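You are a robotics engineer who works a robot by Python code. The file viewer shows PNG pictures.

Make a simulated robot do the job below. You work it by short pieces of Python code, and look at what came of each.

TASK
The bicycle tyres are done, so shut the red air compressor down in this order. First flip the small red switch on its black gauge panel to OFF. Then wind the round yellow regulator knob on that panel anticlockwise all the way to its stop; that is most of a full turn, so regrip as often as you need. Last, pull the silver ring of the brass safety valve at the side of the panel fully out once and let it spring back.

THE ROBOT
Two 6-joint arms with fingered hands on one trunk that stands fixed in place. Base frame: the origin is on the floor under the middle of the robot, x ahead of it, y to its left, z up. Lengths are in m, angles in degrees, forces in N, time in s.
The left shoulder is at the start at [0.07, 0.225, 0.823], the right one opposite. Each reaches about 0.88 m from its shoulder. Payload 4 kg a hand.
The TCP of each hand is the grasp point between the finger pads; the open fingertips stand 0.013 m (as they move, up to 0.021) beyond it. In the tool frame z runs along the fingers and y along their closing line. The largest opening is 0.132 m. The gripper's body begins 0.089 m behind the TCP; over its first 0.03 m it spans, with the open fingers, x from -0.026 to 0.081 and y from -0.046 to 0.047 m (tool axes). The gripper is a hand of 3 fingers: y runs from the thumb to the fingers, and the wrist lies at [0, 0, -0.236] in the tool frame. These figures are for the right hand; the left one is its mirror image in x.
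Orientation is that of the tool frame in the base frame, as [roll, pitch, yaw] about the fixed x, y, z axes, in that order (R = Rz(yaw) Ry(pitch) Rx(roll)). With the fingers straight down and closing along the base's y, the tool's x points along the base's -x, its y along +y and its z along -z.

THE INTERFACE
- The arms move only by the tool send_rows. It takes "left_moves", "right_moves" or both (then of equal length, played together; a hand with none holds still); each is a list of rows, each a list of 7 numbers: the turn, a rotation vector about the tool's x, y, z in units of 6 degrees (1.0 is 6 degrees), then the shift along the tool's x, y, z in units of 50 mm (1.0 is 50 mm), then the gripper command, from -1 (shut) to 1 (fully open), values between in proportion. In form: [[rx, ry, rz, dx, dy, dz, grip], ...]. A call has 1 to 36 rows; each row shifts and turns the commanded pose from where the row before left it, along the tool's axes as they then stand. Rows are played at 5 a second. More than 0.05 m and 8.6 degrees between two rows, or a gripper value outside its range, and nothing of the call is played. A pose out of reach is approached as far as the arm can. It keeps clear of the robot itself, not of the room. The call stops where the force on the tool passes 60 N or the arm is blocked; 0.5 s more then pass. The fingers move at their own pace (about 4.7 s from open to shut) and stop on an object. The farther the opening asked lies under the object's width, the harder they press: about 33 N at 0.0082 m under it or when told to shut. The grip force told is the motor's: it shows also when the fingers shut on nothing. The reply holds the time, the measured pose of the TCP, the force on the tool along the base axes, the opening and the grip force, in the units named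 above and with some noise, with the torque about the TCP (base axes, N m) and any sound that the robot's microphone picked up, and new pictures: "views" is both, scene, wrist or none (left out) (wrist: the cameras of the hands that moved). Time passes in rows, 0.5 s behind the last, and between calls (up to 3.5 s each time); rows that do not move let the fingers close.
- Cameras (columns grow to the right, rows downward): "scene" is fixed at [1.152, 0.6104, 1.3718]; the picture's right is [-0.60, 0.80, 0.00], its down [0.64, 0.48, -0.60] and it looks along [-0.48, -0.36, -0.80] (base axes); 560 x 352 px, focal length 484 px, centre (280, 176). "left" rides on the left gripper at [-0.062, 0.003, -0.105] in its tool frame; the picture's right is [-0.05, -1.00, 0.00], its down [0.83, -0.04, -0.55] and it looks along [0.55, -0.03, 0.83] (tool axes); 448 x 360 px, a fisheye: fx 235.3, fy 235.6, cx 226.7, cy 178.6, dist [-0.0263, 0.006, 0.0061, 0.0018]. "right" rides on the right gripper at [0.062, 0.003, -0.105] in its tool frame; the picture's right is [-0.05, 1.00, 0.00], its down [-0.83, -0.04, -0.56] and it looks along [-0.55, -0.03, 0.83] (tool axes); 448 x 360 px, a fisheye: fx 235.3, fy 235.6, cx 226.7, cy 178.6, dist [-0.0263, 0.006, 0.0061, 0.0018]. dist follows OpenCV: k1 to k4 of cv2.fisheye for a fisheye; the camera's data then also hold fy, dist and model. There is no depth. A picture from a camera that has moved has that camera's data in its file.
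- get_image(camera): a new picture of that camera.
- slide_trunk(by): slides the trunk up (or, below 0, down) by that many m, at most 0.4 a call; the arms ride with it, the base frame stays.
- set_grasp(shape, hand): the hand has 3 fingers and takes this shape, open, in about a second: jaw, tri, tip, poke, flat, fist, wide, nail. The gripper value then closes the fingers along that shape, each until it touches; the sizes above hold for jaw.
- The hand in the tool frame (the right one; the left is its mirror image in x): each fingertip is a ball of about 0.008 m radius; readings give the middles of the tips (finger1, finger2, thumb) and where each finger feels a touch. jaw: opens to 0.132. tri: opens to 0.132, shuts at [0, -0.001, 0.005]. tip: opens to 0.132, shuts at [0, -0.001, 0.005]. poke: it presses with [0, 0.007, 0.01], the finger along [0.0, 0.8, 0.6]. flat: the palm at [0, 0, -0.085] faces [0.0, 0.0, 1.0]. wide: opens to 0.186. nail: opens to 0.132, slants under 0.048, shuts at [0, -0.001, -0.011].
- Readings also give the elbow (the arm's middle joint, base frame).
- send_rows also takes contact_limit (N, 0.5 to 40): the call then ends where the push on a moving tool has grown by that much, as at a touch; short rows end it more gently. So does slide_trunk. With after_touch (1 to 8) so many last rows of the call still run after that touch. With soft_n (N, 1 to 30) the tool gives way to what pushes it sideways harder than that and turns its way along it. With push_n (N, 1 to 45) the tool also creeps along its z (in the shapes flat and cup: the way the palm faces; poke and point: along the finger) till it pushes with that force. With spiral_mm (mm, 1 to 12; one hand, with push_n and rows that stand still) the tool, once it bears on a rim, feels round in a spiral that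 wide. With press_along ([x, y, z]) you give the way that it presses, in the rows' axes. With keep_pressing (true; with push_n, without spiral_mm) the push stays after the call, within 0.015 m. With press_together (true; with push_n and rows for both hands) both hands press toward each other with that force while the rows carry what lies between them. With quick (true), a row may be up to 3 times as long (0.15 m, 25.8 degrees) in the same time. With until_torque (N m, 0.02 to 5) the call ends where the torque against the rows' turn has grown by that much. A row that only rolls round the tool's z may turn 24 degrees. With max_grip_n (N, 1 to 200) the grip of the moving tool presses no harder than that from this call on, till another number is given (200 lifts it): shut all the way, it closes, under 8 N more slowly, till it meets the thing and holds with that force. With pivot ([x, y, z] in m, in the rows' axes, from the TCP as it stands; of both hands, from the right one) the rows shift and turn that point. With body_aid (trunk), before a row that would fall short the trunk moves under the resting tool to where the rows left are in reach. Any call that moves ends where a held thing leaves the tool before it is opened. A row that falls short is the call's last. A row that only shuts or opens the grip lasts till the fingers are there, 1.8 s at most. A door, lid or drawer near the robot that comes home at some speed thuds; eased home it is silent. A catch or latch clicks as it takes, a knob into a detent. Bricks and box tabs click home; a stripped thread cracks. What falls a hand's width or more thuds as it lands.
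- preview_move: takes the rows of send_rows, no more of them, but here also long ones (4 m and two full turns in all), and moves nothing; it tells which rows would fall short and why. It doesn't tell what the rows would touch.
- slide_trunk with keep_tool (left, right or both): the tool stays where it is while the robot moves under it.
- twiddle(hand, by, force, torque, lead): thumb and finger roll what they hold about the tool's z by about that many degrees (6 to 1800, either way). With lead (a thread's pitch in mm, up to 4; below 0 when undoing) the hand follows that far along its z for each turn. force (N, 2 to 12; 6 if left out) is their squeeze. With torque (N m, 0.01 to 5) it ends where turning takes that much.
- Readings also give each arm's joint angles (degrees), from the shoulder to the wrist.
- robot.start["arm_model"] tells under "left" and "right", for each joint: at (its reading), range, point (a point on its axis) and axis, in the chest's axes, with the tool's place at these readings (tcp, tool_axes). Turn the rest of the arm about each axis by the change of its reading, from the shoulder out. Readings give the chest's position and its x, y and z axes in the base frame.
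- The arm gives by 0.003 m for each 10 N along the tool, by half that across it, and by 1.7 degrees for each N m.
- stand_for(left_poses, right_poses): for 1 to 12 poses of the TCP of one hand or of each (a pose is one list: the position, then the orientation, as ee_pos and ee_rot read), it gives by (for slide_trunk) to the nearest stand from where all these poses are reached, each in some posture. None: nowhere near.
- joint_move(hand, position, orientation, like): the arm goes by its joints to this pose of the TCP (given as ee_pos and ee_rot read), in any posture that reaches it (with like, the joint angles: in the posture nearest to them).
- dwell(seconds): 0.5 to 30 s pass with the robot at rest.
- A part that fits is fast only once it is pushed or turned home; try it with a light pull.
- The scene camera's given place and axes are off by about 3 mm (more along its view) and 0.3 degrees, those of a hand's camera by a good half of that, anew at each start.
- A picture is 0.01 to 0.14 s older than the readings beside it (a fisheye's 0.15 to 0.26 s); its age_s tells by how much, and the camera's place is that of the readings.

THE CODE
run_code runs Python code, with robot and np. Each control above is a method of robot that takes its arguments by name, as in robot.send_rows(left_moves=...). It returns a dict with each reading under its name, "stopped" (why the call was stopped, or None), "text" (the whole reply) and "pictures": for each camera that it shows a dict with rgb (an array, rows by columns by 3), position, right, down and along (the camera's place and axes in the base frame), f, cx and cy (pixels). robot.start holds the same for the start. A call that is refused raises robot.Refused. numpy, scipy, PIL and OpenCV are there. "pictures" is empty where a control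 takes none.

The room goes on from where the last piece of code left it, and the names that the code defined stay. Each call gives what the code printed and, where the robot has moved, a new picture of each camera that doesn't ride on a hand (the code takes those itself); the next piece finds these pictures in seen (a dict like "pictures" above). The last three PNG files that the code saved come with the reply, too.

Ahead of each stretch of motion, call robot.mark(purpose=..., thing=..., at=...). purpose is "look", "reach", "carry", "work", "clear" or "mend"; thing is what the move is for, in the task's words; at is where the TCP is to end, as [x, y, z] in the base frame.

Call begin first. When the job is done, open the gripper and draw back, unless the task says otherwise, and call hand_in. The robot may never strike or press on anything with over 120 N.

Request:
begin()

```text
The code runs in /workdir/runs/start0.
time_s: 0.0
left_ee_pos: [0.4158, 0.4673, 0.544]
left_ee_rot: [179.9, -1.5, 180.0]
left_wrist_force: [0.1, -0.5, -0.1]
left_moment: [0.0, 0.01, 0.03]
left_grip_width: 0.1319
left_grasp_force: 0.0
left_shape: jaw
left_fingertips: [[-0.0116, 0.0737, 0.0051], [0.0113, 0.0737, 0.0051], [-0.0003, -0.075, 0.0035]]
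left_joint angles: [172.0, 86.8, 0.0, 110.1, 90.2, 81.7, -69.7]
left_elbow: [0.1043, 0.5485, 0.8379]
right_ee_pos: [0.6581, -0.2244, 0.5635]
right_ee_rot: [-179.9, -0.1, 179.9]
right_wrist_force: [0.2, 0.8, -0.5]
right_moment: [0.01, 0.01, -0.02]
right_grip_width: 0.1318
right_grasp_force: 0.0
right_shape: jaw
right_fingertips: [[0.0117, 0.0735, 0.0051], [-0.0115, 0.0741, 0.0047], [-0.0001, -0.0751, 0.0041]]
right_joint angles: [120.8, 0.0, 0.0, 64.1, 0.0, -55.7, -90.0]
right_elbow: [0.3624, -0.2257, 0.9614]
trunk travel left (down, up): [-0.356, 0.484]
chest position: [0.016, -0.0003, 0.8219]
chest axes: [[0.9998, 0.0, -0.0191], [0.0, 1.0, 0.0], [0.0191, 0.0, 0.9998]]
at 0 s; pictures: scene
```

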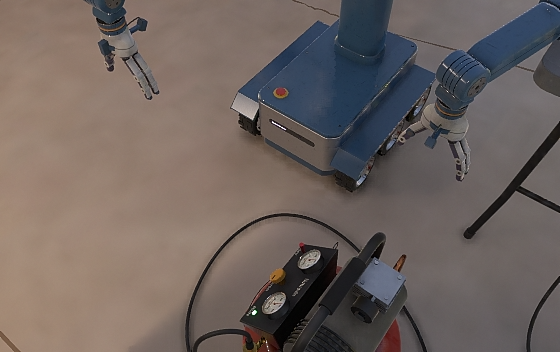

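```python
from PIL import Image
import cv2
print(robot.start.keys())
print(robot.start['arm_model'])
def save(p,name,box=None,s=1):
    im=Image.fromarray(p['rgb'].astype(np.uint8))
    if box: im=im.crop(box)
    im=im.resize((int(im.width*s),int(im.height*s)),Image.BICUBIC); im.save(name)
S=robot.get_image(camera='scene'); print(S.keys())
S=S['pictures']['scene']
L=robot.get_image(camera='left')['pictures']['left']
R=robot.get_image(camera='right')['pictures']['right']
print({k:v for k,v in L.items() if k!='rgb'})
save(S,'s.png',(220,215,420,352),5)
save(L,'l.png',None,2);save(R,'r.png',None,2)
```

```text
dict_keys(['stopped', 'text', 'time_s', 'left_ee_pos', 'left_ee_rot', 'left_wrist_force', 'left_moment', 'left_grip_width', 'left_grasp_force', 'left_shape', 'left_fingertips', 'left_joint angles', 'left_elbow', 'right_ee_pos', 'right_ee_rot', 'right_wrist_force', 'right_moment', 'right_grip_width', 'right_grasp_force', 'right_shape', 'right_fingertips', 'right_joint angles', 'right_elbow', 'trunk travel left (down, up)', 'chest position', 'chest axes', 'pictures', 'arm_model'])
{'left': {'at': [171.96, 86.84, 0.0, 110.1, 90.2, 81.74, -69.7], 'range': [[-66.0, 170.0], [-23.0, 147.0], [0.0, 0.0], [2.0, 144.0], [-164.0, 164.0], [-115.0, 115.0], [-172.0, 172.0]], 'point': [[0.0543, 0.155, 0.0014], [0.0543, 0.225, 0.0014], [0.0549, 0.3216, 0.0067], [0.0862, 0.547, 0.0154], [0.1911, 0.5403, 0.0023], [0.3918, 0.4663, -0.0263], [0.3925, 0.4664, -0.0813]], 'axis': [[0.0, -1.0, 0.0], [-0.9927, 0.0, 0.121], [0.0, 0.0, 0.0], [-0.1208, 0.0551, -0.9911], [-0.9299, 0.3431, 0.1324], [0.347, 0.9379, 0.0063], [-0.0129, -0.0019, 0.9999]], 'slides': [False, False, False, False, False, False, False], 'tcp': [0.3948, 0.4667, -0.2626], 'tool_axes': [[-0.9999, 0.0001, -0.0129], [0.0001, 1.0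, 0.0019], [0.0129, 0.0019, -0.9999]]}, 'right': {'at': [120.81, 0.0, 0.0, 64.09, 0.0, -55.72, -90.0], 'range': [[-66.0, 170.0], [-23.0, 147.0], [0.0, 0.0], [2.0, 144.0], [-164.0, 164.0], [-115.0, 115.0], [-172.0, 172.0]], 'point': [[0.0543, -0.155, 0.0014], [0.0543, -0.225, 0.0014], [0.1364, -0.225, 0.0525], [0.344, -0.225, 0.1464], [0.4459, -0.225, 0.1177], [0.6286, -0.225, 0.0027], [0.6306, -0.225, -0.0523]], 'axis': [[0.0, -1.0, 0.0], [0.5285, 0.0, -0.849], [0.0, 0.0, 0.0], [0.0, 1.0, 0.0], [0.8463, 0.0, -0.5328], [0.0001, -1.0, 0.0], [0.0364, 0.0, -0.9993]], 'slides': [False, False, False, False, False, False, False], 'tcp': [0.6372, -0.225, -0.2335], 'tool_axes': [[-0.9993, 0.0, -0.0364], [0.0, 1.0, 0.0], [0.0364, 0.0, -0.9993]]}}
dict_keys(['stopped', 'text', 'taken', 'pictures'])
{'position': array([0.4778, 0.4691, 0.6466]), 'right': array([ 0.0512, -0.9987, -0.0051]), 'down': array([-0.8164, -0.0448,  0.5758]), 'along': array([-0.5752, -0.0253, -0.8176]), 'f': 235.3, 'cx': 226.7, 'cy': 178.6, 'fy': 235.6, 'dist': array([-0.0263,  0.006 ,  0.0061,  0.0018]), 'model': 'fisheye', 'age_s': 0.227}
at 0 s; pictures: s.png, l.png, r.png
```

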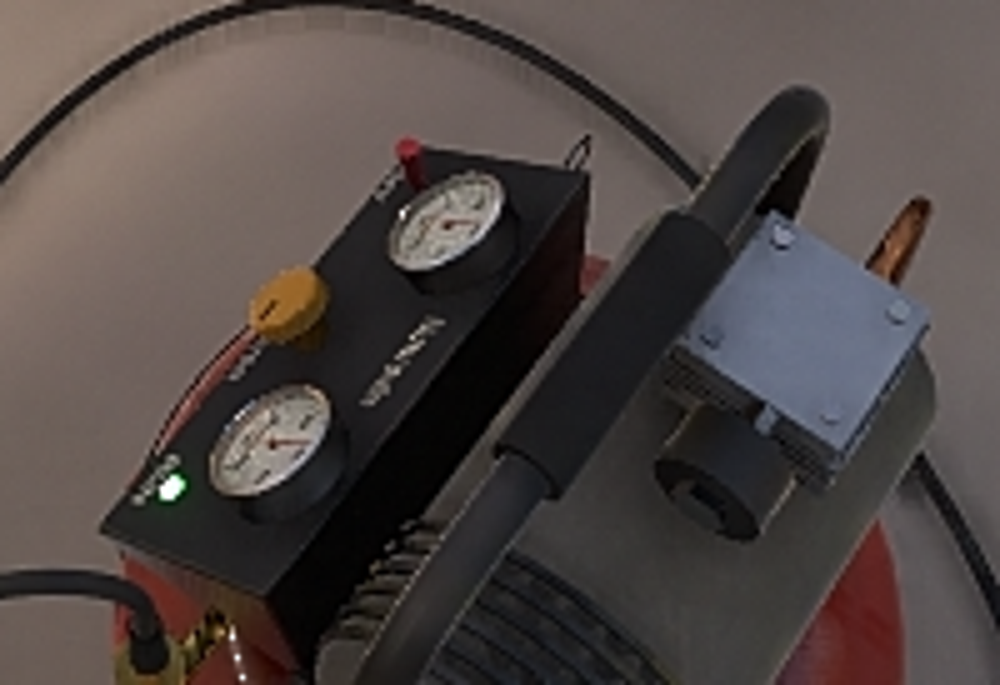

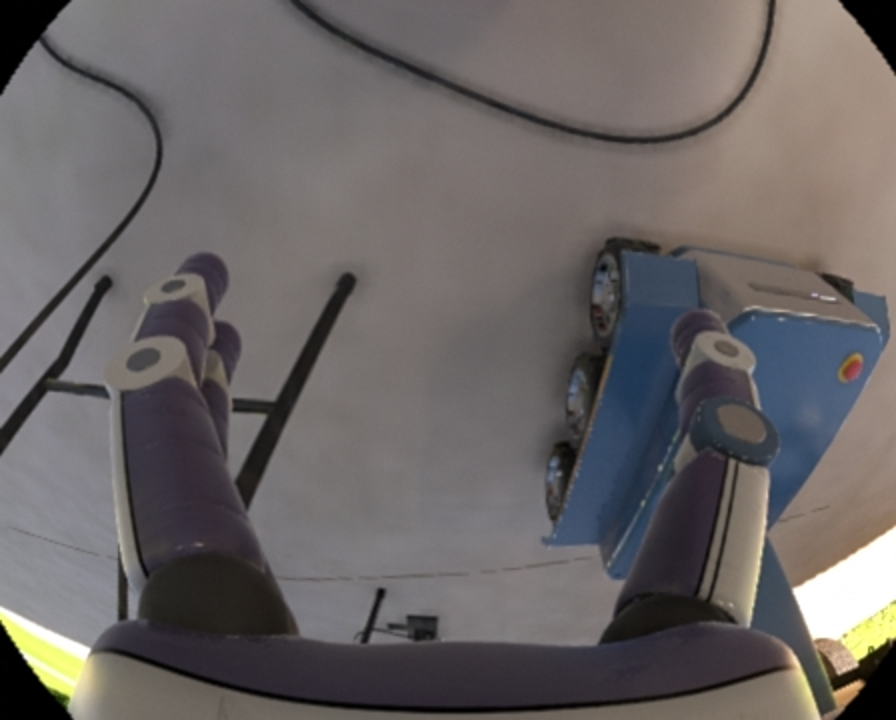

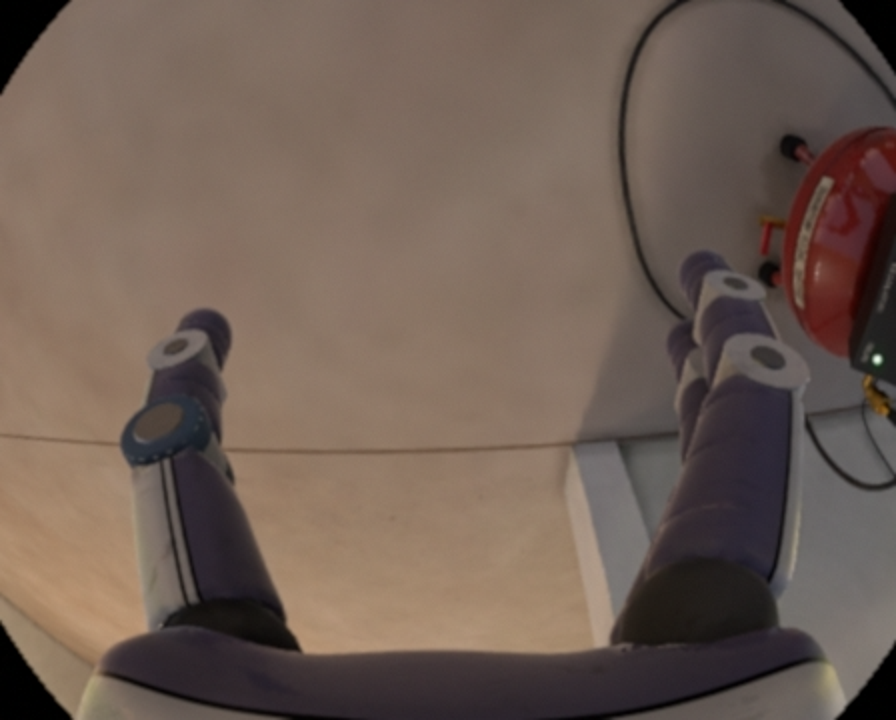

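```python
from scipy.spatial.transform import Rotation as Rot
np.set_printoptions(precision=4,suppress=True)
def ray(p,u,v):
    if p.get('model')=='fisheye':
        K=np.array([[p['f'],0,p['cx']],[0,p['fy'],p['cy']],[0,0,1]])
        x=(u-p['cx'])/p['f'];y=(v-p['cy'])/p['fy'];td=np.hypot(x,y);t=td;k=p['dist']
        for i in range(30): t=td/(1+k[0]*t**2+k[1]*t**4+k[2]*t**6+k[3]*t**8)
        c=np.array([x/td*np.sin(t),y/td*np.sin(t),np.cos(t)])
    else:
        c=np.array([(u-p['cx'])/p['f'],(v-p['cy'])/p['f'],1])
    d=c[0]*np.array(p['right'])+c[1]*np.array(p['down'])+c[2]*np.array(p['along'])
    return np.array(p['position']),d/np.linalg.norm(d)
def proj(p,X):
    d=np.array(X)-p['position'];c=np.array([d@p['right'],d@p['down'],d@p['along']])
    if p.get('model')=='fisheye':
        r=np.hypot(c[0],c[1]);t=np.arctan2(r,c[2]);k=p['dist'];td=t*(1+k[0]*t**2+k[1]*t**4+k[2]*t**6+k[3]*t**8)
        return np.array([p['cx']+p['f']*td*c[0]/r,p['cy']+p['fy']*td*c[1]/r])
    return np.array([p['cx']+p['f']*c[0]/c[2],p['cy']+p['f']*c[1]/c[2]])
def tri(*obs):
    A=np.zeros((3,3));b=np.zeros(3);rs=[ray(*o) for o in obs]
    for o,d in rs:
        M=np.eye(3)-np.outer(d,d);A+=M;b+=M@o
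    X=np.linalg.solve(A,b)
    return X,[round(float(np.linalg.norm(np.cross(X-o,d))),4) for o,d in rs]
def onz(p,u,v,z):
    o,d=ray(p,u,v);return o+d*(z-o[2])/d[2]
def avg(cam,n=8):
    ps=[robot.get_image(camera=cam)['pictures'][cam] for i in range(n)]
    p=dict(ps[-1]);p['rgb']=np.mean([q['rgb'] for q in ps],0)
    for k in ['position','right','down','along']: p[k]=np.mean([q[k] for q in ps],0)
    return p
def zoom(p,name,box,s,gam=1.0,pts=None,grid=10):
    from PIL import ImageDraw
    a=255*(np.clip(p['rgb'],0,255)/255.)**gam
    im=Image.fromarray(a.astype(np.uint8)).crop(box)
    im=im.resize((im.width*s,im.height*s),Image.BICUBIC);D=ImageDraw.Draw(im)
    for u in range((box[0]//grid+1)*grid,box[2],grid):
        x=(u-box[0]+.5)*s;D.line([x,0,x,6],fill='yellow');D.text((x-8,7),str(u),fill='yellow')
    for v in range((box[1]//grid+1)*grid,box[3],grid):
        y=(v-box[1]+.5)*s;D.line([0,y,6,y],fill='yellow');D.text((8,y-5),str(v),fill='yellow')
    for X in pts or []:
        u,v=proj(p,X);x=(u-box[0]+.5)*s;y=(v-box[1]+.5)*s;D.ellipse([x-2,y-2,x+2,y+2],fill='cyan')
    im.save(name)
S0=avg('scene');R0=avg('right')
print({k:v for k,v in S0.items() if k!='rgb'})
print(tri((S0,254,312),(R0,438.3,179.3)))
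zoom(S0,'s.png',(280,230,350,285),14,0.7)
zoom(S0,'s2.png',(230,255,320,352),10,0.7)
zoom(R0,'r.png',(370,50,448,230),6,0.7)
print(robot.get_image(camera='scene')['text'])
```

```text
{'position': array([1.152 , 0.6104, 1.3718]), 'right': array([-0.6046,  0.7965,  0.    ]), 'down': array([ 0.6383,  0.4845, -0.5982]), 'along': array([-0.4764, -0.3617, -0.8014]), 'f': 483.6, 'cx': 280.0, 'cy': 176.0, 'age_s': 0.066}
(array([0.8634, 0.3172, 0.3126]), [0.0002, 0.0002])
taken
at 0 s; pictures: s.png, s2.png, r.png
```

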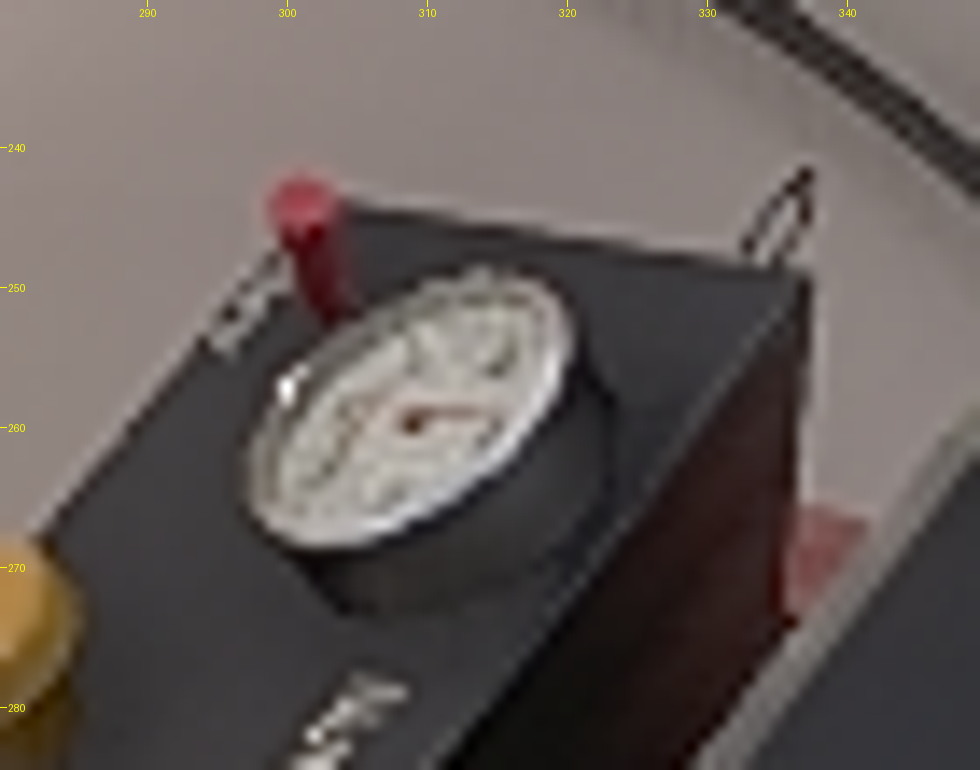

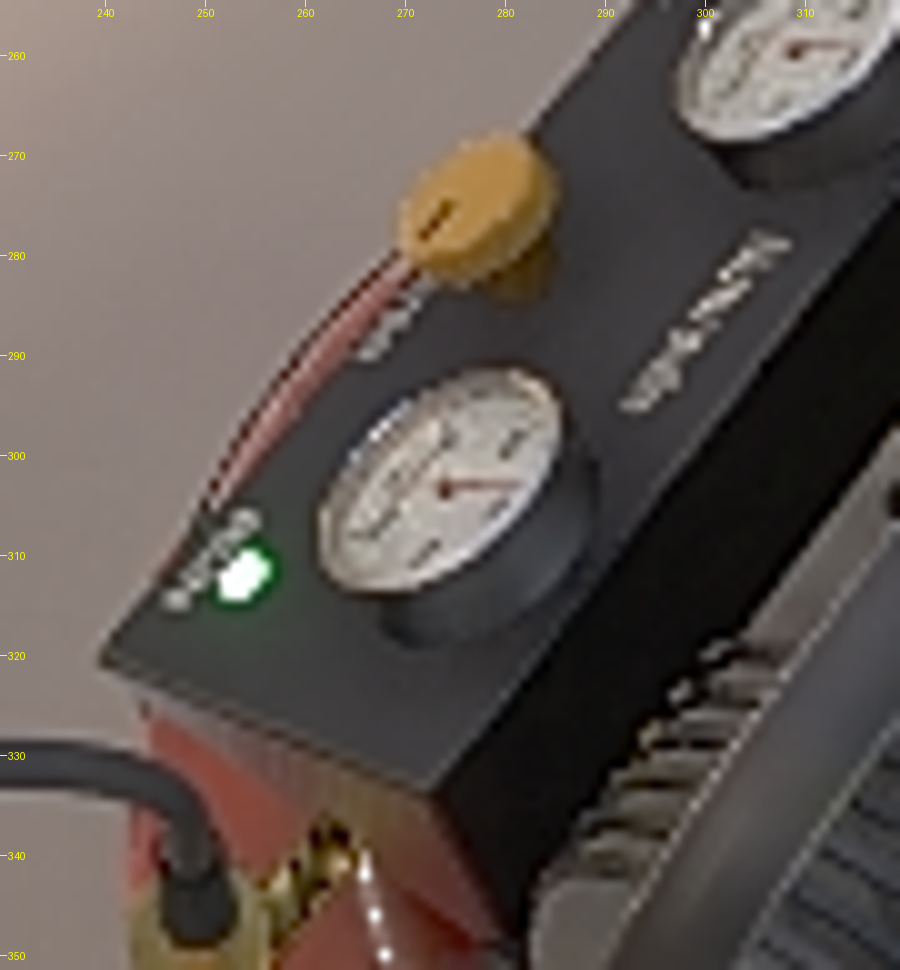

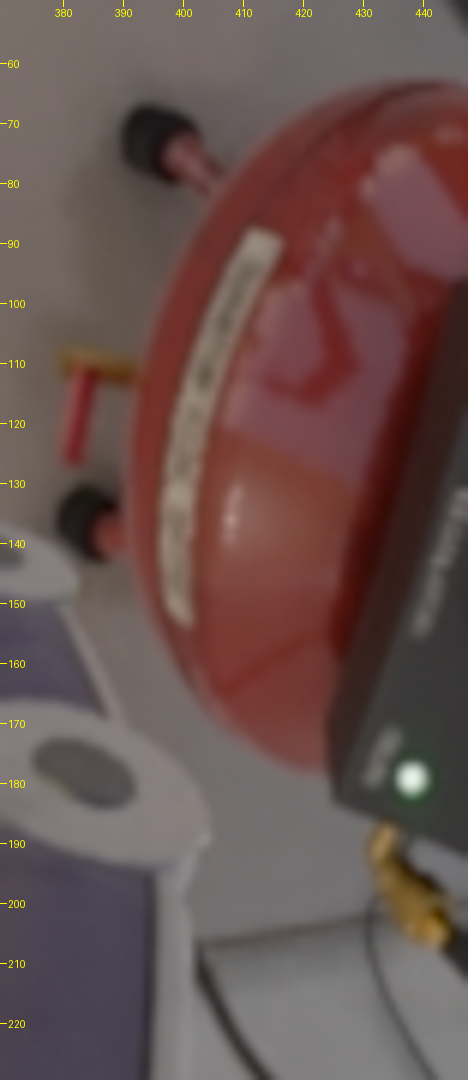

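```python
from scipy.optimize import least_squares
A,e=tri((S0,239.3,320.5),(R0,424.8,183));print(A,e)
def frame(yaw,tilt):
    M=Rot.from_euler('ZX',[yaw,tilt],degrees=True).as_matrix();return M
def res(q):
    a=q[:3];M=frame(q[3],q[4]);w,h=q[5],q[6]
    B=a-M[:,0]*w;C=B+M[:,1]*h;D=a+M[:,1]*h
    return np.r_[proj(S0,a)-[239.3,320.5],proj(R0,a)-[424.8,183],.5*(proj(S0,B)-[302.5,243.8]),proj(S0,C)-[337.3,249],proj(S0,D)-[272.5,334]]
s=least_squares(res,np.r_[A,0,30,.25,.12]);print(s.x,s.fun)
M=frame(*s.x[3:5]);a=s.x[:3];print(M)
def onpl(p,u,v,h=0):
    o,d=ray(p,u,v);n=M[:,2];return o+d*((a-o)@n+h)/(d@n)
print('knob base',onpl(S0,281,282),'top',[onpl(S0,276.3,274.2,h) for h in (.03,.04,.05)])
print('switch base',onpl(S0,303.5,253),'top',[onpl(S0,301,244,h) for h in (.02,.03,.04)])
print('corners',a,a-M[:,0]*s.x[5],a-M[:,0]*s.x[5]+M[:,1]*s.x[6],a+M[:,1]*s.x[6])
for z in (.28,.3,.32,.34): print('ring',onz(S0,336,245,z))
for z in (.4,.45,.5): print('handle',onz(S0,380,235,z),onz(S0,325,308,z))
```

```text
[0.8918 0.2963 0.287 ] [0.0003, 0.0003]
[ 0.8918  0.2963  0.2869  0.2601 39.6683  0.2485  0.1254] [ 0.1355 -0.0085 -0.0867  0.0735 -0.1031 -0.0571  0.0448  0.0218 -0.0446
 -0.0146]
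[[ 1.     -0.0035  0.0029]
 [ 0.0045  0.7697 -0.6383]
 [ 0.      0.6383  0.7698]]
knob base [0.7665 0.3207 0.3075] top [array([0.768, 0.308, 0.336]), array([0.7743, 0.313 , 0.3531]), array([0.7807, 0.318 , 0.3702])]
switch base [0.6715 0.3181 0.3058] top [array([0.661 , 0.3024, 0.3188]), array([0.669 , 0.3074, 0.3359]), array([0.6769, 0.3124, 0.353 ])]
corners [0.8918 0.2963 0.2869] [0.6433 0.2952 0.2869] [0.6428 0.3917 0.3669] [0.8914 0.3928 0.3669]
ring [0.5914 0.3637 0.28  ]
ring [0.6016 0.3683 0.3   ]
ring [0.6119 0.3728 0.32  ]
ring [0.6222 0.3773 0.34  ]
handle [0.5701 0.4571 0.4   ] [0.7909 0.4539 0.4   ]
handle [0.6001 0.465  0.45  ] [0.8095 0.462  0.45  ]
handle [0.63   0.4729 0.5   ] [0.8281 0.47   0.5   ]
at 0 s; pictures: none, as the robot has not moved
```

```python
AM=robot.start['arm_model']['left']
CH0=np.array(robot.start['chest position']);CA=np.array(robot.start['chest axes']).T
def fk(q,chest=CH0):
    T=np.eye(4);pts=[]
    for i in range(7):
        p=np.array(AM['point'][i]);pts.append(chest+CA@(T[:3,:3]@p+T[:3,3]))
        if i==2: continue
        ax=np.array(AM['axis'][i]);ax/=np.linalg.norm(ax)
        Rm=Rot.from_rotvec(ax*np.radians(q[i]-AM['at'][i])).as_matrix()
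        Ti=np.eye(4);Ti[:3,:3]=Rm;Ti[:3,3]=p-Rm@p;T=T@Ti
    return chest+CA@(T[:3,:3]@np.array(AM['tcp'])+T[:3,3]),CA@T[:3,:3]@np.array(AM['tool_axes']).T,pts
print(fk(robot.start['left_joint angles'])[:2])
idx=[0,1,3,4,5,6];rg=np.array(AM['range'])[idx]
def ik(P,Rm,dz=0,q0=(120,0,60,0,-40,-90)):
    ch=CH0+CA[:,2]*dz
    def r(x):
        q=np.zeros(7);q[idx]=x;p,Rq,_=fk(q,ch)
        return np.r_[(p-P)*1000,Rot.from_matrix(Rq@Rm.T).as_rotvec()*200]
    s=least_squares(r,np.clip(q0,rg[:,0]+.1,rg[:,1]-.1),bounds=(rg[:,0],rg[:,1]))
    return s.x.round(0),round(np.linalg.norm(s.fun),1)
def eul(Rm): return list(Rot.from_matrix(Rm).as_euler('xyz',degrees=True))
def toolR(alpha,theta):
    base=np.diag([-1.,1,-1])
    return M@Rot.from_euler('z',theta,degrees=True).as_matrix()@Rot.from_euler('y',-alpha,degrees=True).as_matrix()@base
K=np.array([.767,.311,.329])
print(toolR(30,0))
for al in (0,10,15,20,25,30):
    print(al,robot.stand_for(left_poses=[list(K)+eul(toolR(al,0))])['text'])
for al in (25,30,35,40):
  for dz in (-.25,-.33):
    print(al,dz,[(th,ik(K,toolR(al,th),dz,(110,0,40,90,40,-90))) for th in (-60,-45,0,45,60)])
```

```text
(array([0.4061, 0.4665, 0.5522]), array([[-1.    ,  0.0002, -0.0048],
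       [ 0.0002,  1.    ,  0.0023],
       [ 0.0048,  0.0023, -1.    ]]))
[[-0.8675 -0.0035  0.4975]
 [ 0.3152  0.7697  0.5551]
 [-0.3849  0.6383 -0.6666]]
0 by: None
10 by: None
15 by: None
20 by: None
25 by: -0.3
30 by: -0.3
25 -0.25 [(-60, (array([  93.,    1.,   11.,  162.,   69., -151.]), np.float64(6.5))), (-45, (array([ 103.,    0.,   31.,  155.,   55., -130.]), np.float64(0.0))), (0, (array([106.,  -5.,  48., 125.,  47., -58.]), np.float64(0.0))), (45, (array([ 84.,  -9.,  11., 116.,  71., -22.]), np.float64(6.3))), (60, (array([ 84., -10.,  11., 114.,  74.,  -7.]), np.float64(21.9)))]
25 -0.33 [(-60, (array([ 100.,    1.,   11.,  162.,   75., -153.]), np.float64(8.7))), (-45, (array([ 109.,    0.,   29.,  157.,   63., -134.]), np.float64(0.0))), (0, (array([115.,  -5.,  50., 130.,  50., -66.]), np.float64(0.0))), (45, (array([ 91.,  -9.,  11., 119.,  76., -29.]), np.float64(0.4))), (60, (array([ 91., -10.,  11., 117.,  79., -14.]), np.float64(15.5)))]
30 -0.25 [(-60, (array([ 100.,    3.,   24.,  164.,   60., -151.]), np.float64(6.2))), (-45, (array([ 108.,    2.,   42.,  157.,   46., -131.]), np.float64(0.0))), (0, (array([110.,  -5.,  57., 116.,  40., -49.]), np.float64(0.0))), (45, (array([ 83., -10.,  11., 111.,  71., -19.]), np.float64(0.6))), (60, (array([ 82., -10.,  11., 109.,  75.,  -5.]), np.float64(19.3)))]
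30 -0.33 [(-60, (array([ 106.,    2.,   22.,  164.,   68., -153.]), np.float64(9.0))), (-45, (array([ 114.,    2.,   40.,  159.,   54., -135.]), np.float64(0.0))), (0, (array([119.,  -5.,  59., 123.,  42., -58.]), np.float64(0.0))), (45, (array([100., -10.,  31., 113.,  69., -16.]), np.float64(0.0))), (60, (array([ 89., -11.,  11., 111.,  79., -11.]), np.float64(11.5)))]
35 -0.25 [(-60, (array([ 107.,    3.,   38.,  164.,   50., -150.]), np.float64(16.7))), (-45, (array([ 111.,    4.,   49.,  161.,   39., -134.]), np.float64(0.0))), (0, (array([112.,  -4.,  64., 104.,  34., -37.]), np.float64(0.0))), (45, (array([ 89., -10.,  27., 103.,  67.,  -7.]), np.float64(0.0))), (60, (array([ 80., -11.,  11., 103.,  75.,  -2.]), np.float64(17.3)))]
35 -0.33 [(-60, (array([ 113.,    3.,   37.,  164.,   58., -152.]), np.float64(20.0))), (-45, (array([ 118.,    4.,   47.,  163.,   47., -138.]), np.float64(0.0))), (0, (array([121.,  -5.,  66., 113.,  36., -48.]), np.float64(0.0))), (45, (array([103., -11.,  39., 106.,  67.,  -8.]), np.float64(0.0))), (60, (array([ 87., -11.,  11., 106.,  79.,  -9.]), np.float64(8.0)))]
40 -0.25 [(-60, (array([ 111.,    4.,   48.,  164.,   42., -150.]), np.float64(28.1))), (-45, (array([ 114.,    5.,   55.,  164.,   32., -138.]), np.float64(2.4))), (0, (array([114.,  -4.,  69.,  88.,  31., -22.]), np.float64(0.0))), (45, (array([ 91., -11.,  34.,  96.,  66.,   1.]), np.float64(0.0))), (60, (array([ 79., -11.,  11.,  97.,  75.,   1.]), np.float64(15.9)))]
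40 -0.33 [(-60, (array([ 118.,    4.,   47.,  164.,   49., -151.]), np.float64(31.7))), (-45, (array([ 121.,    5.,   55.,  164.,   39., -139.]), np.float64(6.1))), (0, (array([123.,  -4.,  72., 100.,  31., -35.]), np.float64(0.0))), (45, (array([104., -11.,  45.,  99.,  65.,  -1.]), np.float64(0.0))), (60, (array([ 86., -12.,  11., 100.,  79.,  -6.]), np.float64(5.1)))]
at 0 s; pictures: scene
```

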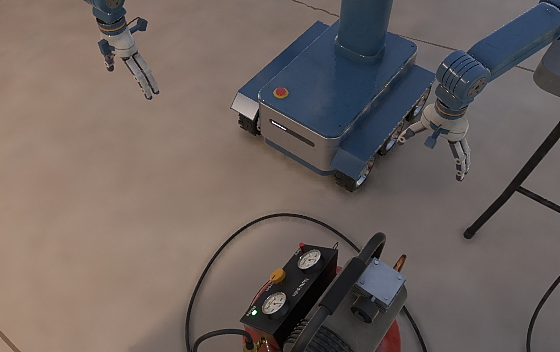

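```python
from scipy.spatial.transform import Slerp
st=robot.start
def meas(r=None):
    r=r or st
    return np.array(r['left_ee_pos']),Rot.from_euler('xyz',r['left_ee_rot'],degrees=True).as_matrix()
cmdP,cmdR=meas();cmdG=1.0
def gw(w): return float(np.clip(w/0.132*2-1,-1,1))
def rows_for(poses,P=None,Rm=None):
    P=cmdP if P is None else P;Rm=cmdR if Rm is None else Rm;out=[]
    for p,r,g in poses:
        out.append(list(np.degrees(Rot.from_matrix(Rm.T@r).as_rotvec())/6)+list(Rm.T@(p-P)/.05)+[float(g)]);P,Rm=p,r
    return [[float(x) for x in o] for o in out]
def seg(a,b,n=None,step=.02,ang=5,ease=False):
    d=np.linalg.norm(b[0]-a[0]);t=np.degrees(Rot.from_matrix(a[1].T@b[1]).magnitude())
    n=n or max(1,int(np.ceil(max(d/step,t/ang))))
    sl=Slerp([0,1],Rot.from_matrix([a[1],b[1]]));o=[]
    for i in range(1,n+1):
        s=i/n
        if ease: s=min(1,.5*s+.5*(3*s*s-2*s**3))
        o.append((a[0]+(b[0]-a[0])*s,sl(s).as_matrix(),a[2]+(b[2]-a[2])*s))
    return o
def cur(): return (cmdP,cmdR,cmdG)
def show(r):
    print('\n'.join(l for l in r['text'].split('\n') if not l.startswith('right') and not l.startswith('chest axes')));print('stopped:',r['stopped'])
def play(poses,**k):
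    global st,cmdP,cmdR,cmdG
    st=robot.send_rows(left_moves=rows_for(poses),**k);show(st)
    cmdP,cmdR,cmdG=poses[-1]
    p,r=meas();print('dev mm',(p-cmdP)*1000,'deg',np.degrees(Rot.from_matrix(r@cmdR.T).as_rotvec()))
    if st['stopped']: cmdP,cmdR=p,r
    return st
SW=np.array([.670,.308,.337]);R30=toolR(30,0)
pre=SW-R30[:,2]*.085+np.array([0,.02,.01]);print(pre)
path=seg(cur(),(pre,R30,gw(.06)),n=16,ease=True)
print(robot.preview_move(left_moves=rows_for(path))['text'])
q=np.array(st['left_joint angles'])[idx]
for p,r,g in path:
    q,e=ik(p,r,0,q);print(q,e)
```

```text
[0.6277 0.2808 0.4037]
every row is in reach
left fingertips at the last pose, as now bent (base frame): [[0.64, 0.336, 0.459], [0.619, 0.344, 0.449], [0.632, 0.225, 0.36]]
[155.  65. 108. 105.  59. -71.] 0.0
[151.  59. 109. 105.  53. -68.] 0.0
[147.  53. 110. 105.  46. -64.] 0.0
[143.  46. 111. 104.  40. -58.] 0.0
[138.  39. 111. 101.  34. -50.] 0.0
[134.  32. 111.  96.  29. -40.] 0.0
[130.  24. 110.  89.  26. -29.] 0.0
[126.  17. 109.  82.  24. -16.] 0.0
[123.  11. 107.  76.  24.  -6.] 0.0
[119.   5. 104.  73.  26.   2.] 0.0
[116.   1. 101.  71.  28.   7.] 0.0
[112.  -3.  97.  72.  30.   9.] 0.0
[109.  -6.  94.  73.  33.  10.] 0.0
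[106.  -8.  90.  74.  35.  10.] 0.0
[103. -10.  87.  75.  37.  10.] 0.0
[101. -11.  84.  76.  39.   9.] 0.0
at 0 s; pictures: scene
```

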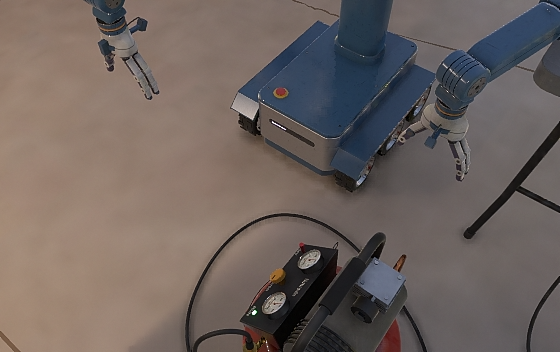

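```python
robot.mark(purpose='reach',thing='small red switch',at=[float(x) for x in pre])
st=robot.set_grasp(shape='tip',hand='left');show(st)
play(path[:11])
L1=avg('left',5);zoom(L1,'l.png',(0,0,448,360),3,.7,grid=20)
```

```text
time_s: 0.9
left_ee_pos: [0.4172, 0.4665, 0.5439]
left_ee_rot: [179.9, -1.5, 180.0]
left_wrist_force: [0.4, -0.4, 0.6]
left_moment: [0.02, -0.02, 0.03]
left_grip_width: 0.1319
left_grasp_force: 0.0
left_shape: tip
left_fingertips: [[-0.0116, 0.0737, 0.0051], [0.0113, 0.0737, 0.0051], [-0.0003, -0.075, 0.0035]]
left_joint angles: [169.1, 82.8, 0.0, 109.9, 93.1, 77.8, -69.8]
left_elbow: [0.1051, 0.5451, 0.8568]
trunk travel left (down, up): [-0.356, 0.484]
chest position: [0.016, -0.0002, 0.8219]
stopped: None
time_s: 4.2
left_ee_pos: [0.5703, 0.3316, 0.4479]
left_ee_rot: [149.7, 18.8, 167.7]
left_wrist_force: [-0.5, -0.3, 0.4]
left_moment: [0.0, 0.0, 0.03]
left_grip_width: 0.0779
left_grasp_force: 0.0
left_shape: tip
left_fingertips: [[-0.0126, 0.0473, 0.0046], [0.0121, 0.0472, 0.005], [0.0004, -0.0488, 0.004]]
left_joint angles: [118.9, 0.7, 0.0, 105.8, 64.7, 28.7, 14.6]
left_elbow: [0.3667, 0.2306, 0.9528]
left joints allow a turn about the tool's z of: [180.0, -160.0]
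trunk travel left (down, up): [-0.356, 0.484]
chest position: [0.0161, -0.0004, 0.8219]
stopped: None
dev mm [0.2727 0.0186 6.0348] deg [-0.4894 -1.0402  0.0996]
at 4 s; pictures: scene, l.png
```

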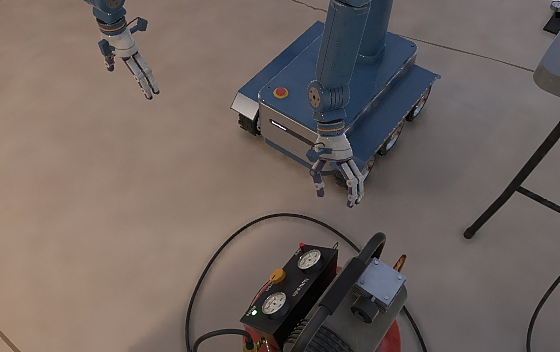

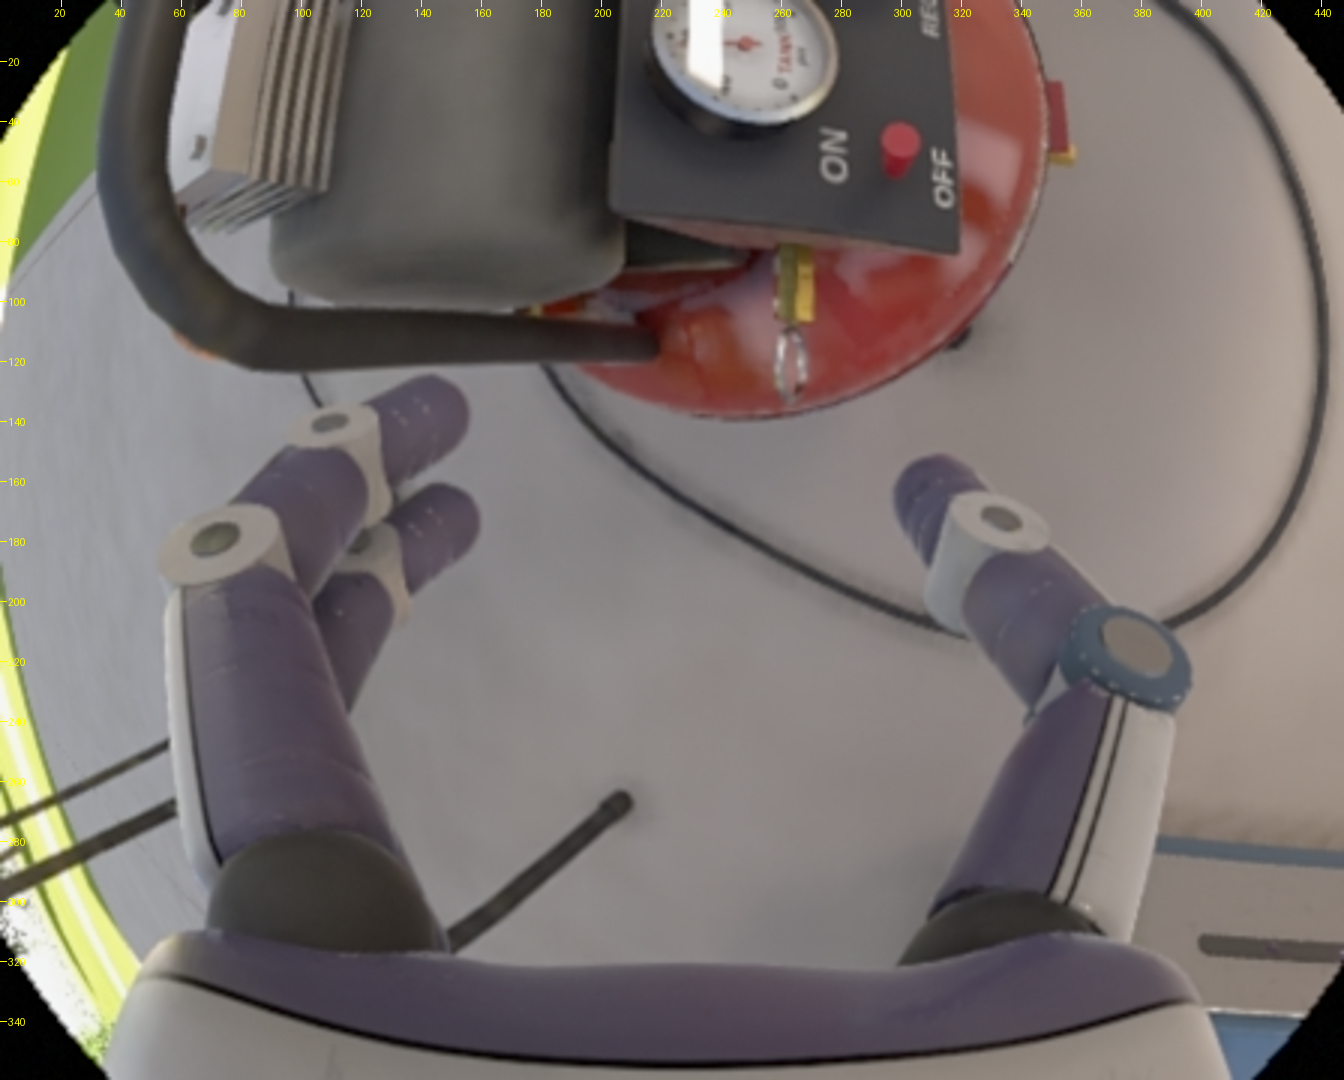

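```python
cmdP,cmdR=meas()
play(seg(cur(),(pre,R30,gw(.05)),n=7,ease=True))
L2=avg('left',5);zoom(L2,'l.png',(0,0,448,360),3,.7,grid=20)
zoom(L1,'l1.png',(240,30,330,145),10,.7)
```

```text
time_s: 6.0
left_ee_pos: [0.628, 0.2814, 0.4029]
left_ee_rot: [136.0, 22.3, 159.9]
left_wrist_force: [0.0, -0.3, 0.4]
left_moment: [-0.04, 0.01, 0.03]
left_grip_width: 0.0488
left_grasp_force: 0.0
left_shape: tip
left_fingertips: [[-0.0119, 0.0331, 0.0057], [0.0125, 0.0325, 0.0063], [0.0002, -0.0343, 0.0042]]
left_joint angles: [103.2, -11.9, 0.0, 87.0, 73.6, 40.1, 12.4]
left_elbow: [0.384, 0.158, 0.864]
left joints allow a turn about the tool's z of: [180.0, -160.0]
trunk travel left (down, up): [-0.356, 0.484]
chest position: [0.0162, -0.0003, 0.8219]
stopped: None
dev mm [ 0.2862  0.5822 -0.7631] deg [ 0.3249  0.2392 -0.0366]
at 6 s; pictures: scene, l.png, l1.png
```

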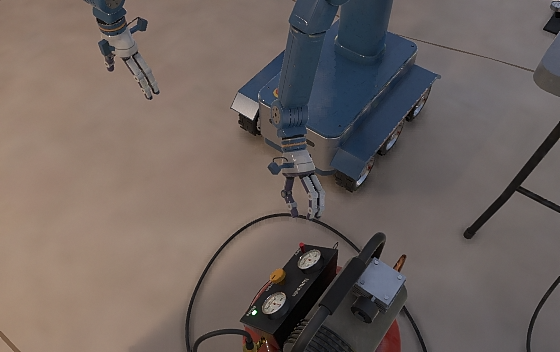

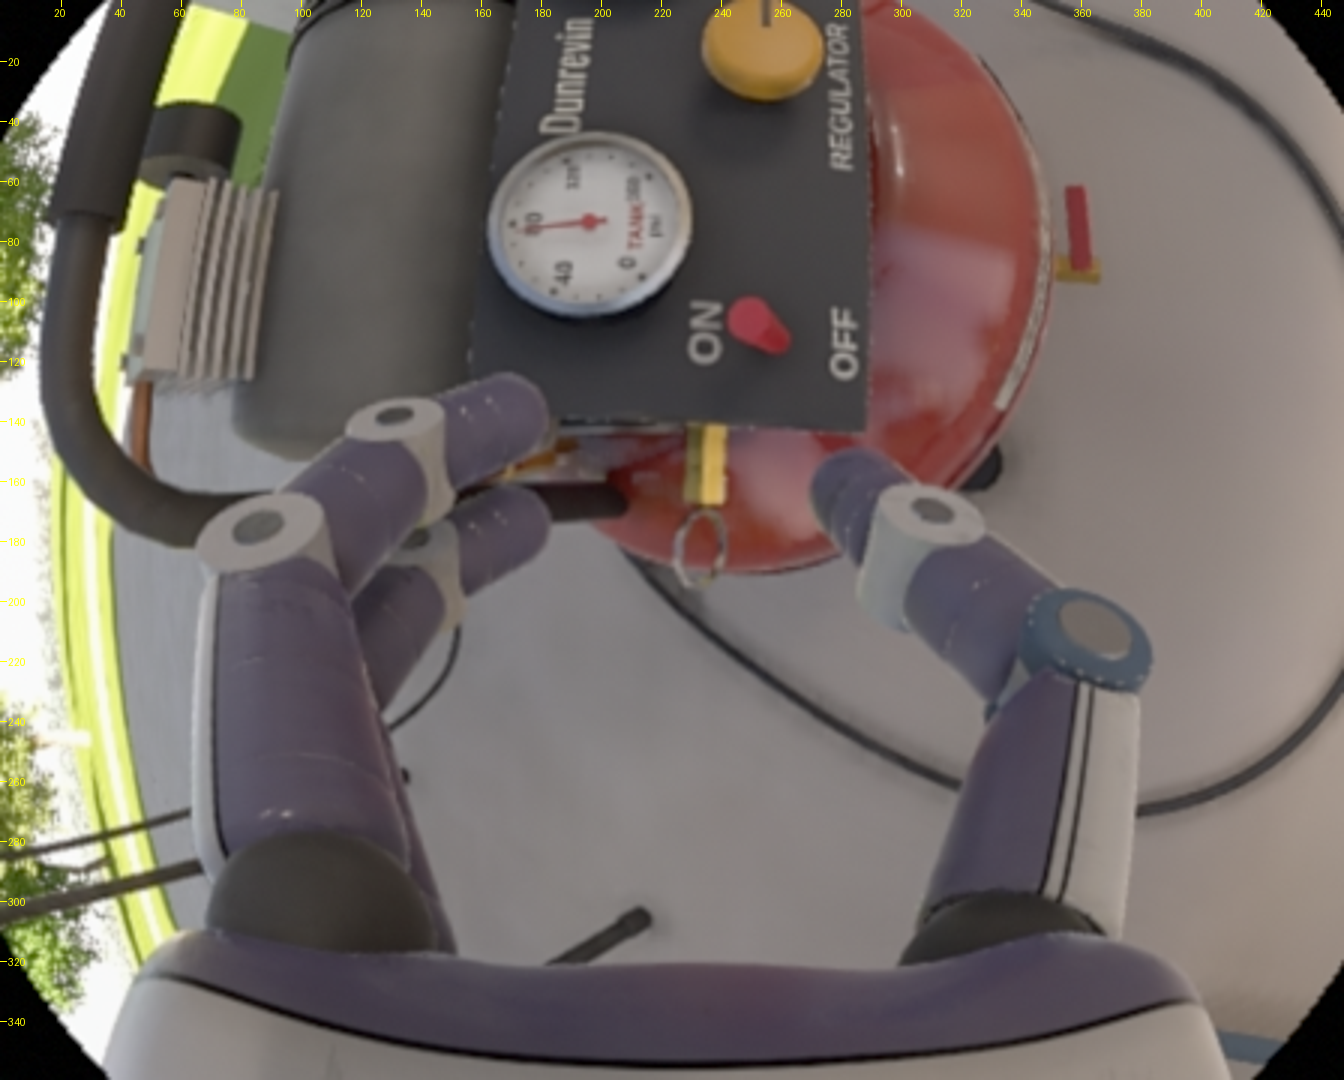

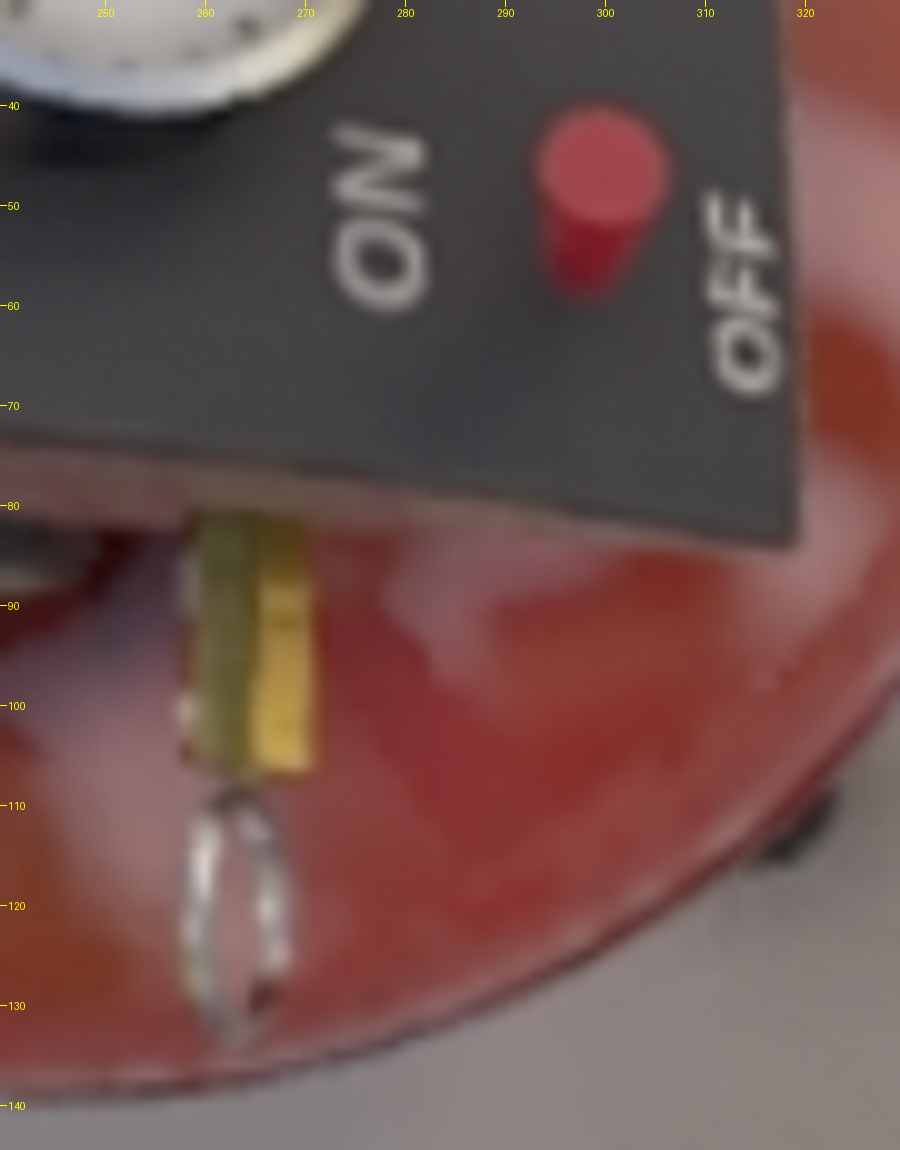

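```python
zoom(L2,'l.png',(210,90,300,205),10,.7)
zoom(L2,'l1.png',(220,0,290,50),14,.7)
def pan(X): return M.T@(X-a)
for nm,obs in dict(swtop=[(L1,299.7,45.8),(L2,249.3,106),(S0,301,244)],corner=[(L1,319.5,84.3),(L2,288,143)],
   gauge=[(L1,247.7,14),(L2,196,73.3),(S0,309,259.7)],
   ring=[(L1,263.3,121.3),(L2,232.3,182.3)],ringend=[(L1,263,133.5),(L2,232,195)],ringin=[(L1,263,109),(L2,233,169.7)],O=[(L1,277.7,56),(L2,234,114.7)],
   knobtop=[(L2,253.7,11.5),(S0,276.3,274.2)]).items():
    X,e=tri(*obs);print(nm,X,e,pan(X))
    if len(obs)==3: X,e=tri(*obs[:2]);print('   hand only',X,e,pan(X))
```

```text
swtop [0.6723 0.3092 0.3404] [0.002, 0.0025, 0.0011] [-0.2195  0.0448  0.0324]
   hand only [0.6757 0.3126 0.3319] [0.001, 0.001] [-0.2161  0.042   0.0237]
corner [0.6484 0.2995 0.2778] [0.0019, 0.0019] [-0.2434 -0.0025 -0.0098]
gauge [0.7038 0.3536 0.3605] [0.0023, 0.003, 0.0012] [-0.1877  0.0917  0.0196]
   hand only [0.709  0.3592 0.3524] [0.0013, 0.0013] [-0.1825  0.0909  0.0098]
ring [0.602  0.3703 0.2733] [0.0024, 0.0024] [-0.2895  0.0493 -0.0585]
ringend [0.5866 0.3707 0.2721] [0.0024, 0.0024] [-0.3048  0.0489 -0.0597]
ringin [0.6174 0.3713 0.2722] [0.0019, 0.0019] [-0.2741  0.0493 -0.0599]
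O [0.6722 0.34   0.3161] [0.0021, 0.0021] [-0.2194  0.053  -0.006 ]
knobtop [0.7698 0.3074 0.3383] [0.0016, 0.0016] [-0.122   0.0417  0.0322]
at 6 s; pictures: l.png, l1.png
```

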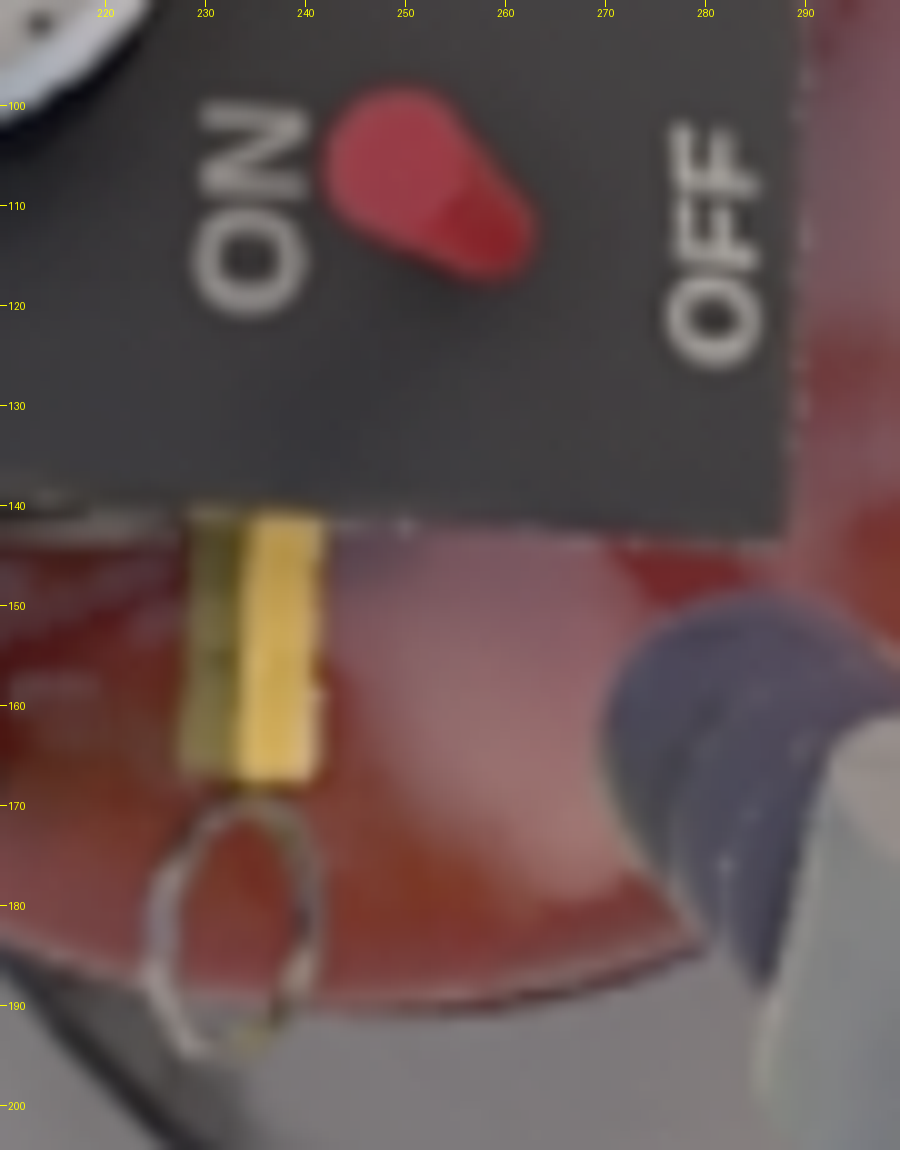

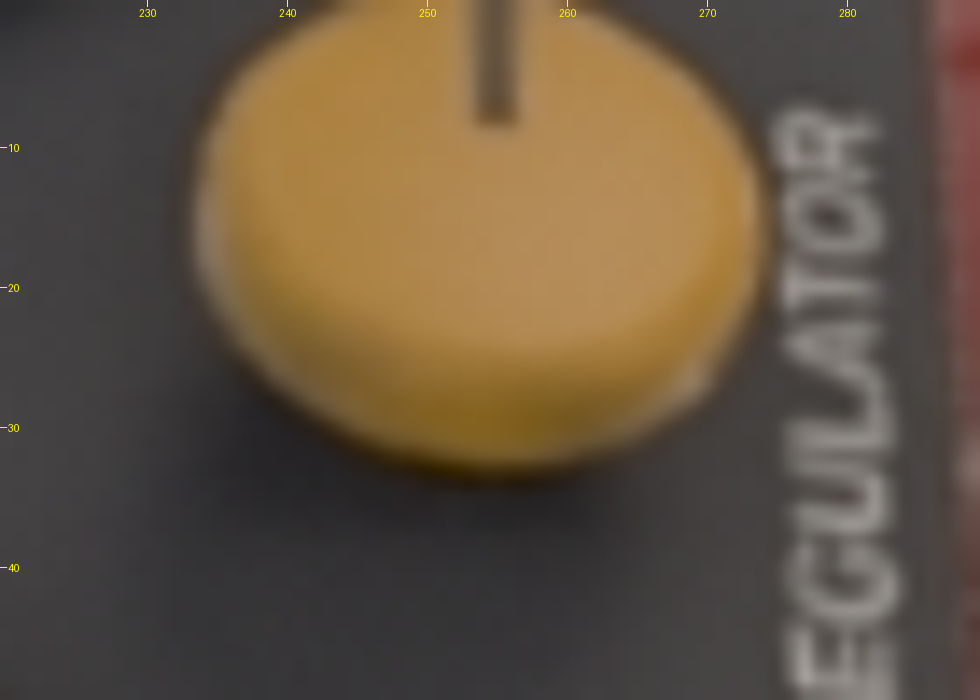

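```python
def unpan(x): return a+M@np.array(x)
def tips(r=None):
    r=r or st;p,Rm=meas(r);return [p+Rm@np.array(t) for t in r['left_fingertips']]
print([proj(L2,t) for t in tips()])
R20=toolR(22,0)
fm=np.array([0,.033,.006])
goal=unpan([-.2185,.059,.021])-R20@fm
mid=goal+M[:,2]*.03-M[:,0]*.01
print(ik(goal,R20,0,np.array(st['left_joint angles'])[idx]))
p1=seg(cur(),(mid,R20,cmdG),n=6,ease=True)
pv=robot.preview_move(left_moves=rows_for(p1+[(goal,R20,cmdG),(goal-M[:,1]*.03,R20,cmdG)]))['text'];print(pv)
if pv.startswith('every'):
    robot.mark(purpose='reach',thing='small red switch',at=[float(x) for x in goal])
    play(p1)
    L3=avg('left',5);zoom(L3,'l.png',(0,0,448,360),3,.7,grid=20,pts=tips())
    zoom(L3,'l1.png',(140,70,290,220),7,.7,pts=tips())
```

```text
[array([159.9278, 134.5317]), array([164.8404, 173.2646]), array([284.9973, 161.7137])]
(array([ 80.,  -7.,  45., 103.,  42., -27.]), np.float64(0.0))
every row is in reach
left fingertips at the last pose, as now bent (base frame): [[0.684, 0.302, 0.324], [0.662, 0.307, 0.317], [0.673, 0.252, 0.279]]
time_s: 8.3
left_ee_pos: [0.6625, 0.28, 0.3463]
left_ee_rot: [137.8, 16.7, 165.7]
left_wrist_force: [-0.6, -0.3, 0.0]
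left_moment: [0.01, -0.02, 0.0]
left_grip_width: 0.0486
left_grasp_force: 0.0
left_shape: tip
left_fingertips: [[-0.0119, 0.0331, 0.0057], [0.0125, 0.0325, 0.0063], [0.0002, -0.0343, 0.0042]]
left_joint angles: [89.3, -9.8, 0.0, 60.5, 98.1, 41.5, -16.6]
left_elbow: [0.3847, 0.1695, 0.7895]
left joints allow a turn about the tool's z of: [150.0, -190.0]
trunk travel left (down, up): [-0.356, 0.484]
chest position: [0.0162, -0.0004, 0.8219]
stopped: None
dev mm [ 1.3575  0.8212 -0.7023] deg [ 0.3768 -0.0344  0.014 ]
at 8 s; pictures: scene, l.png, l1.png
```

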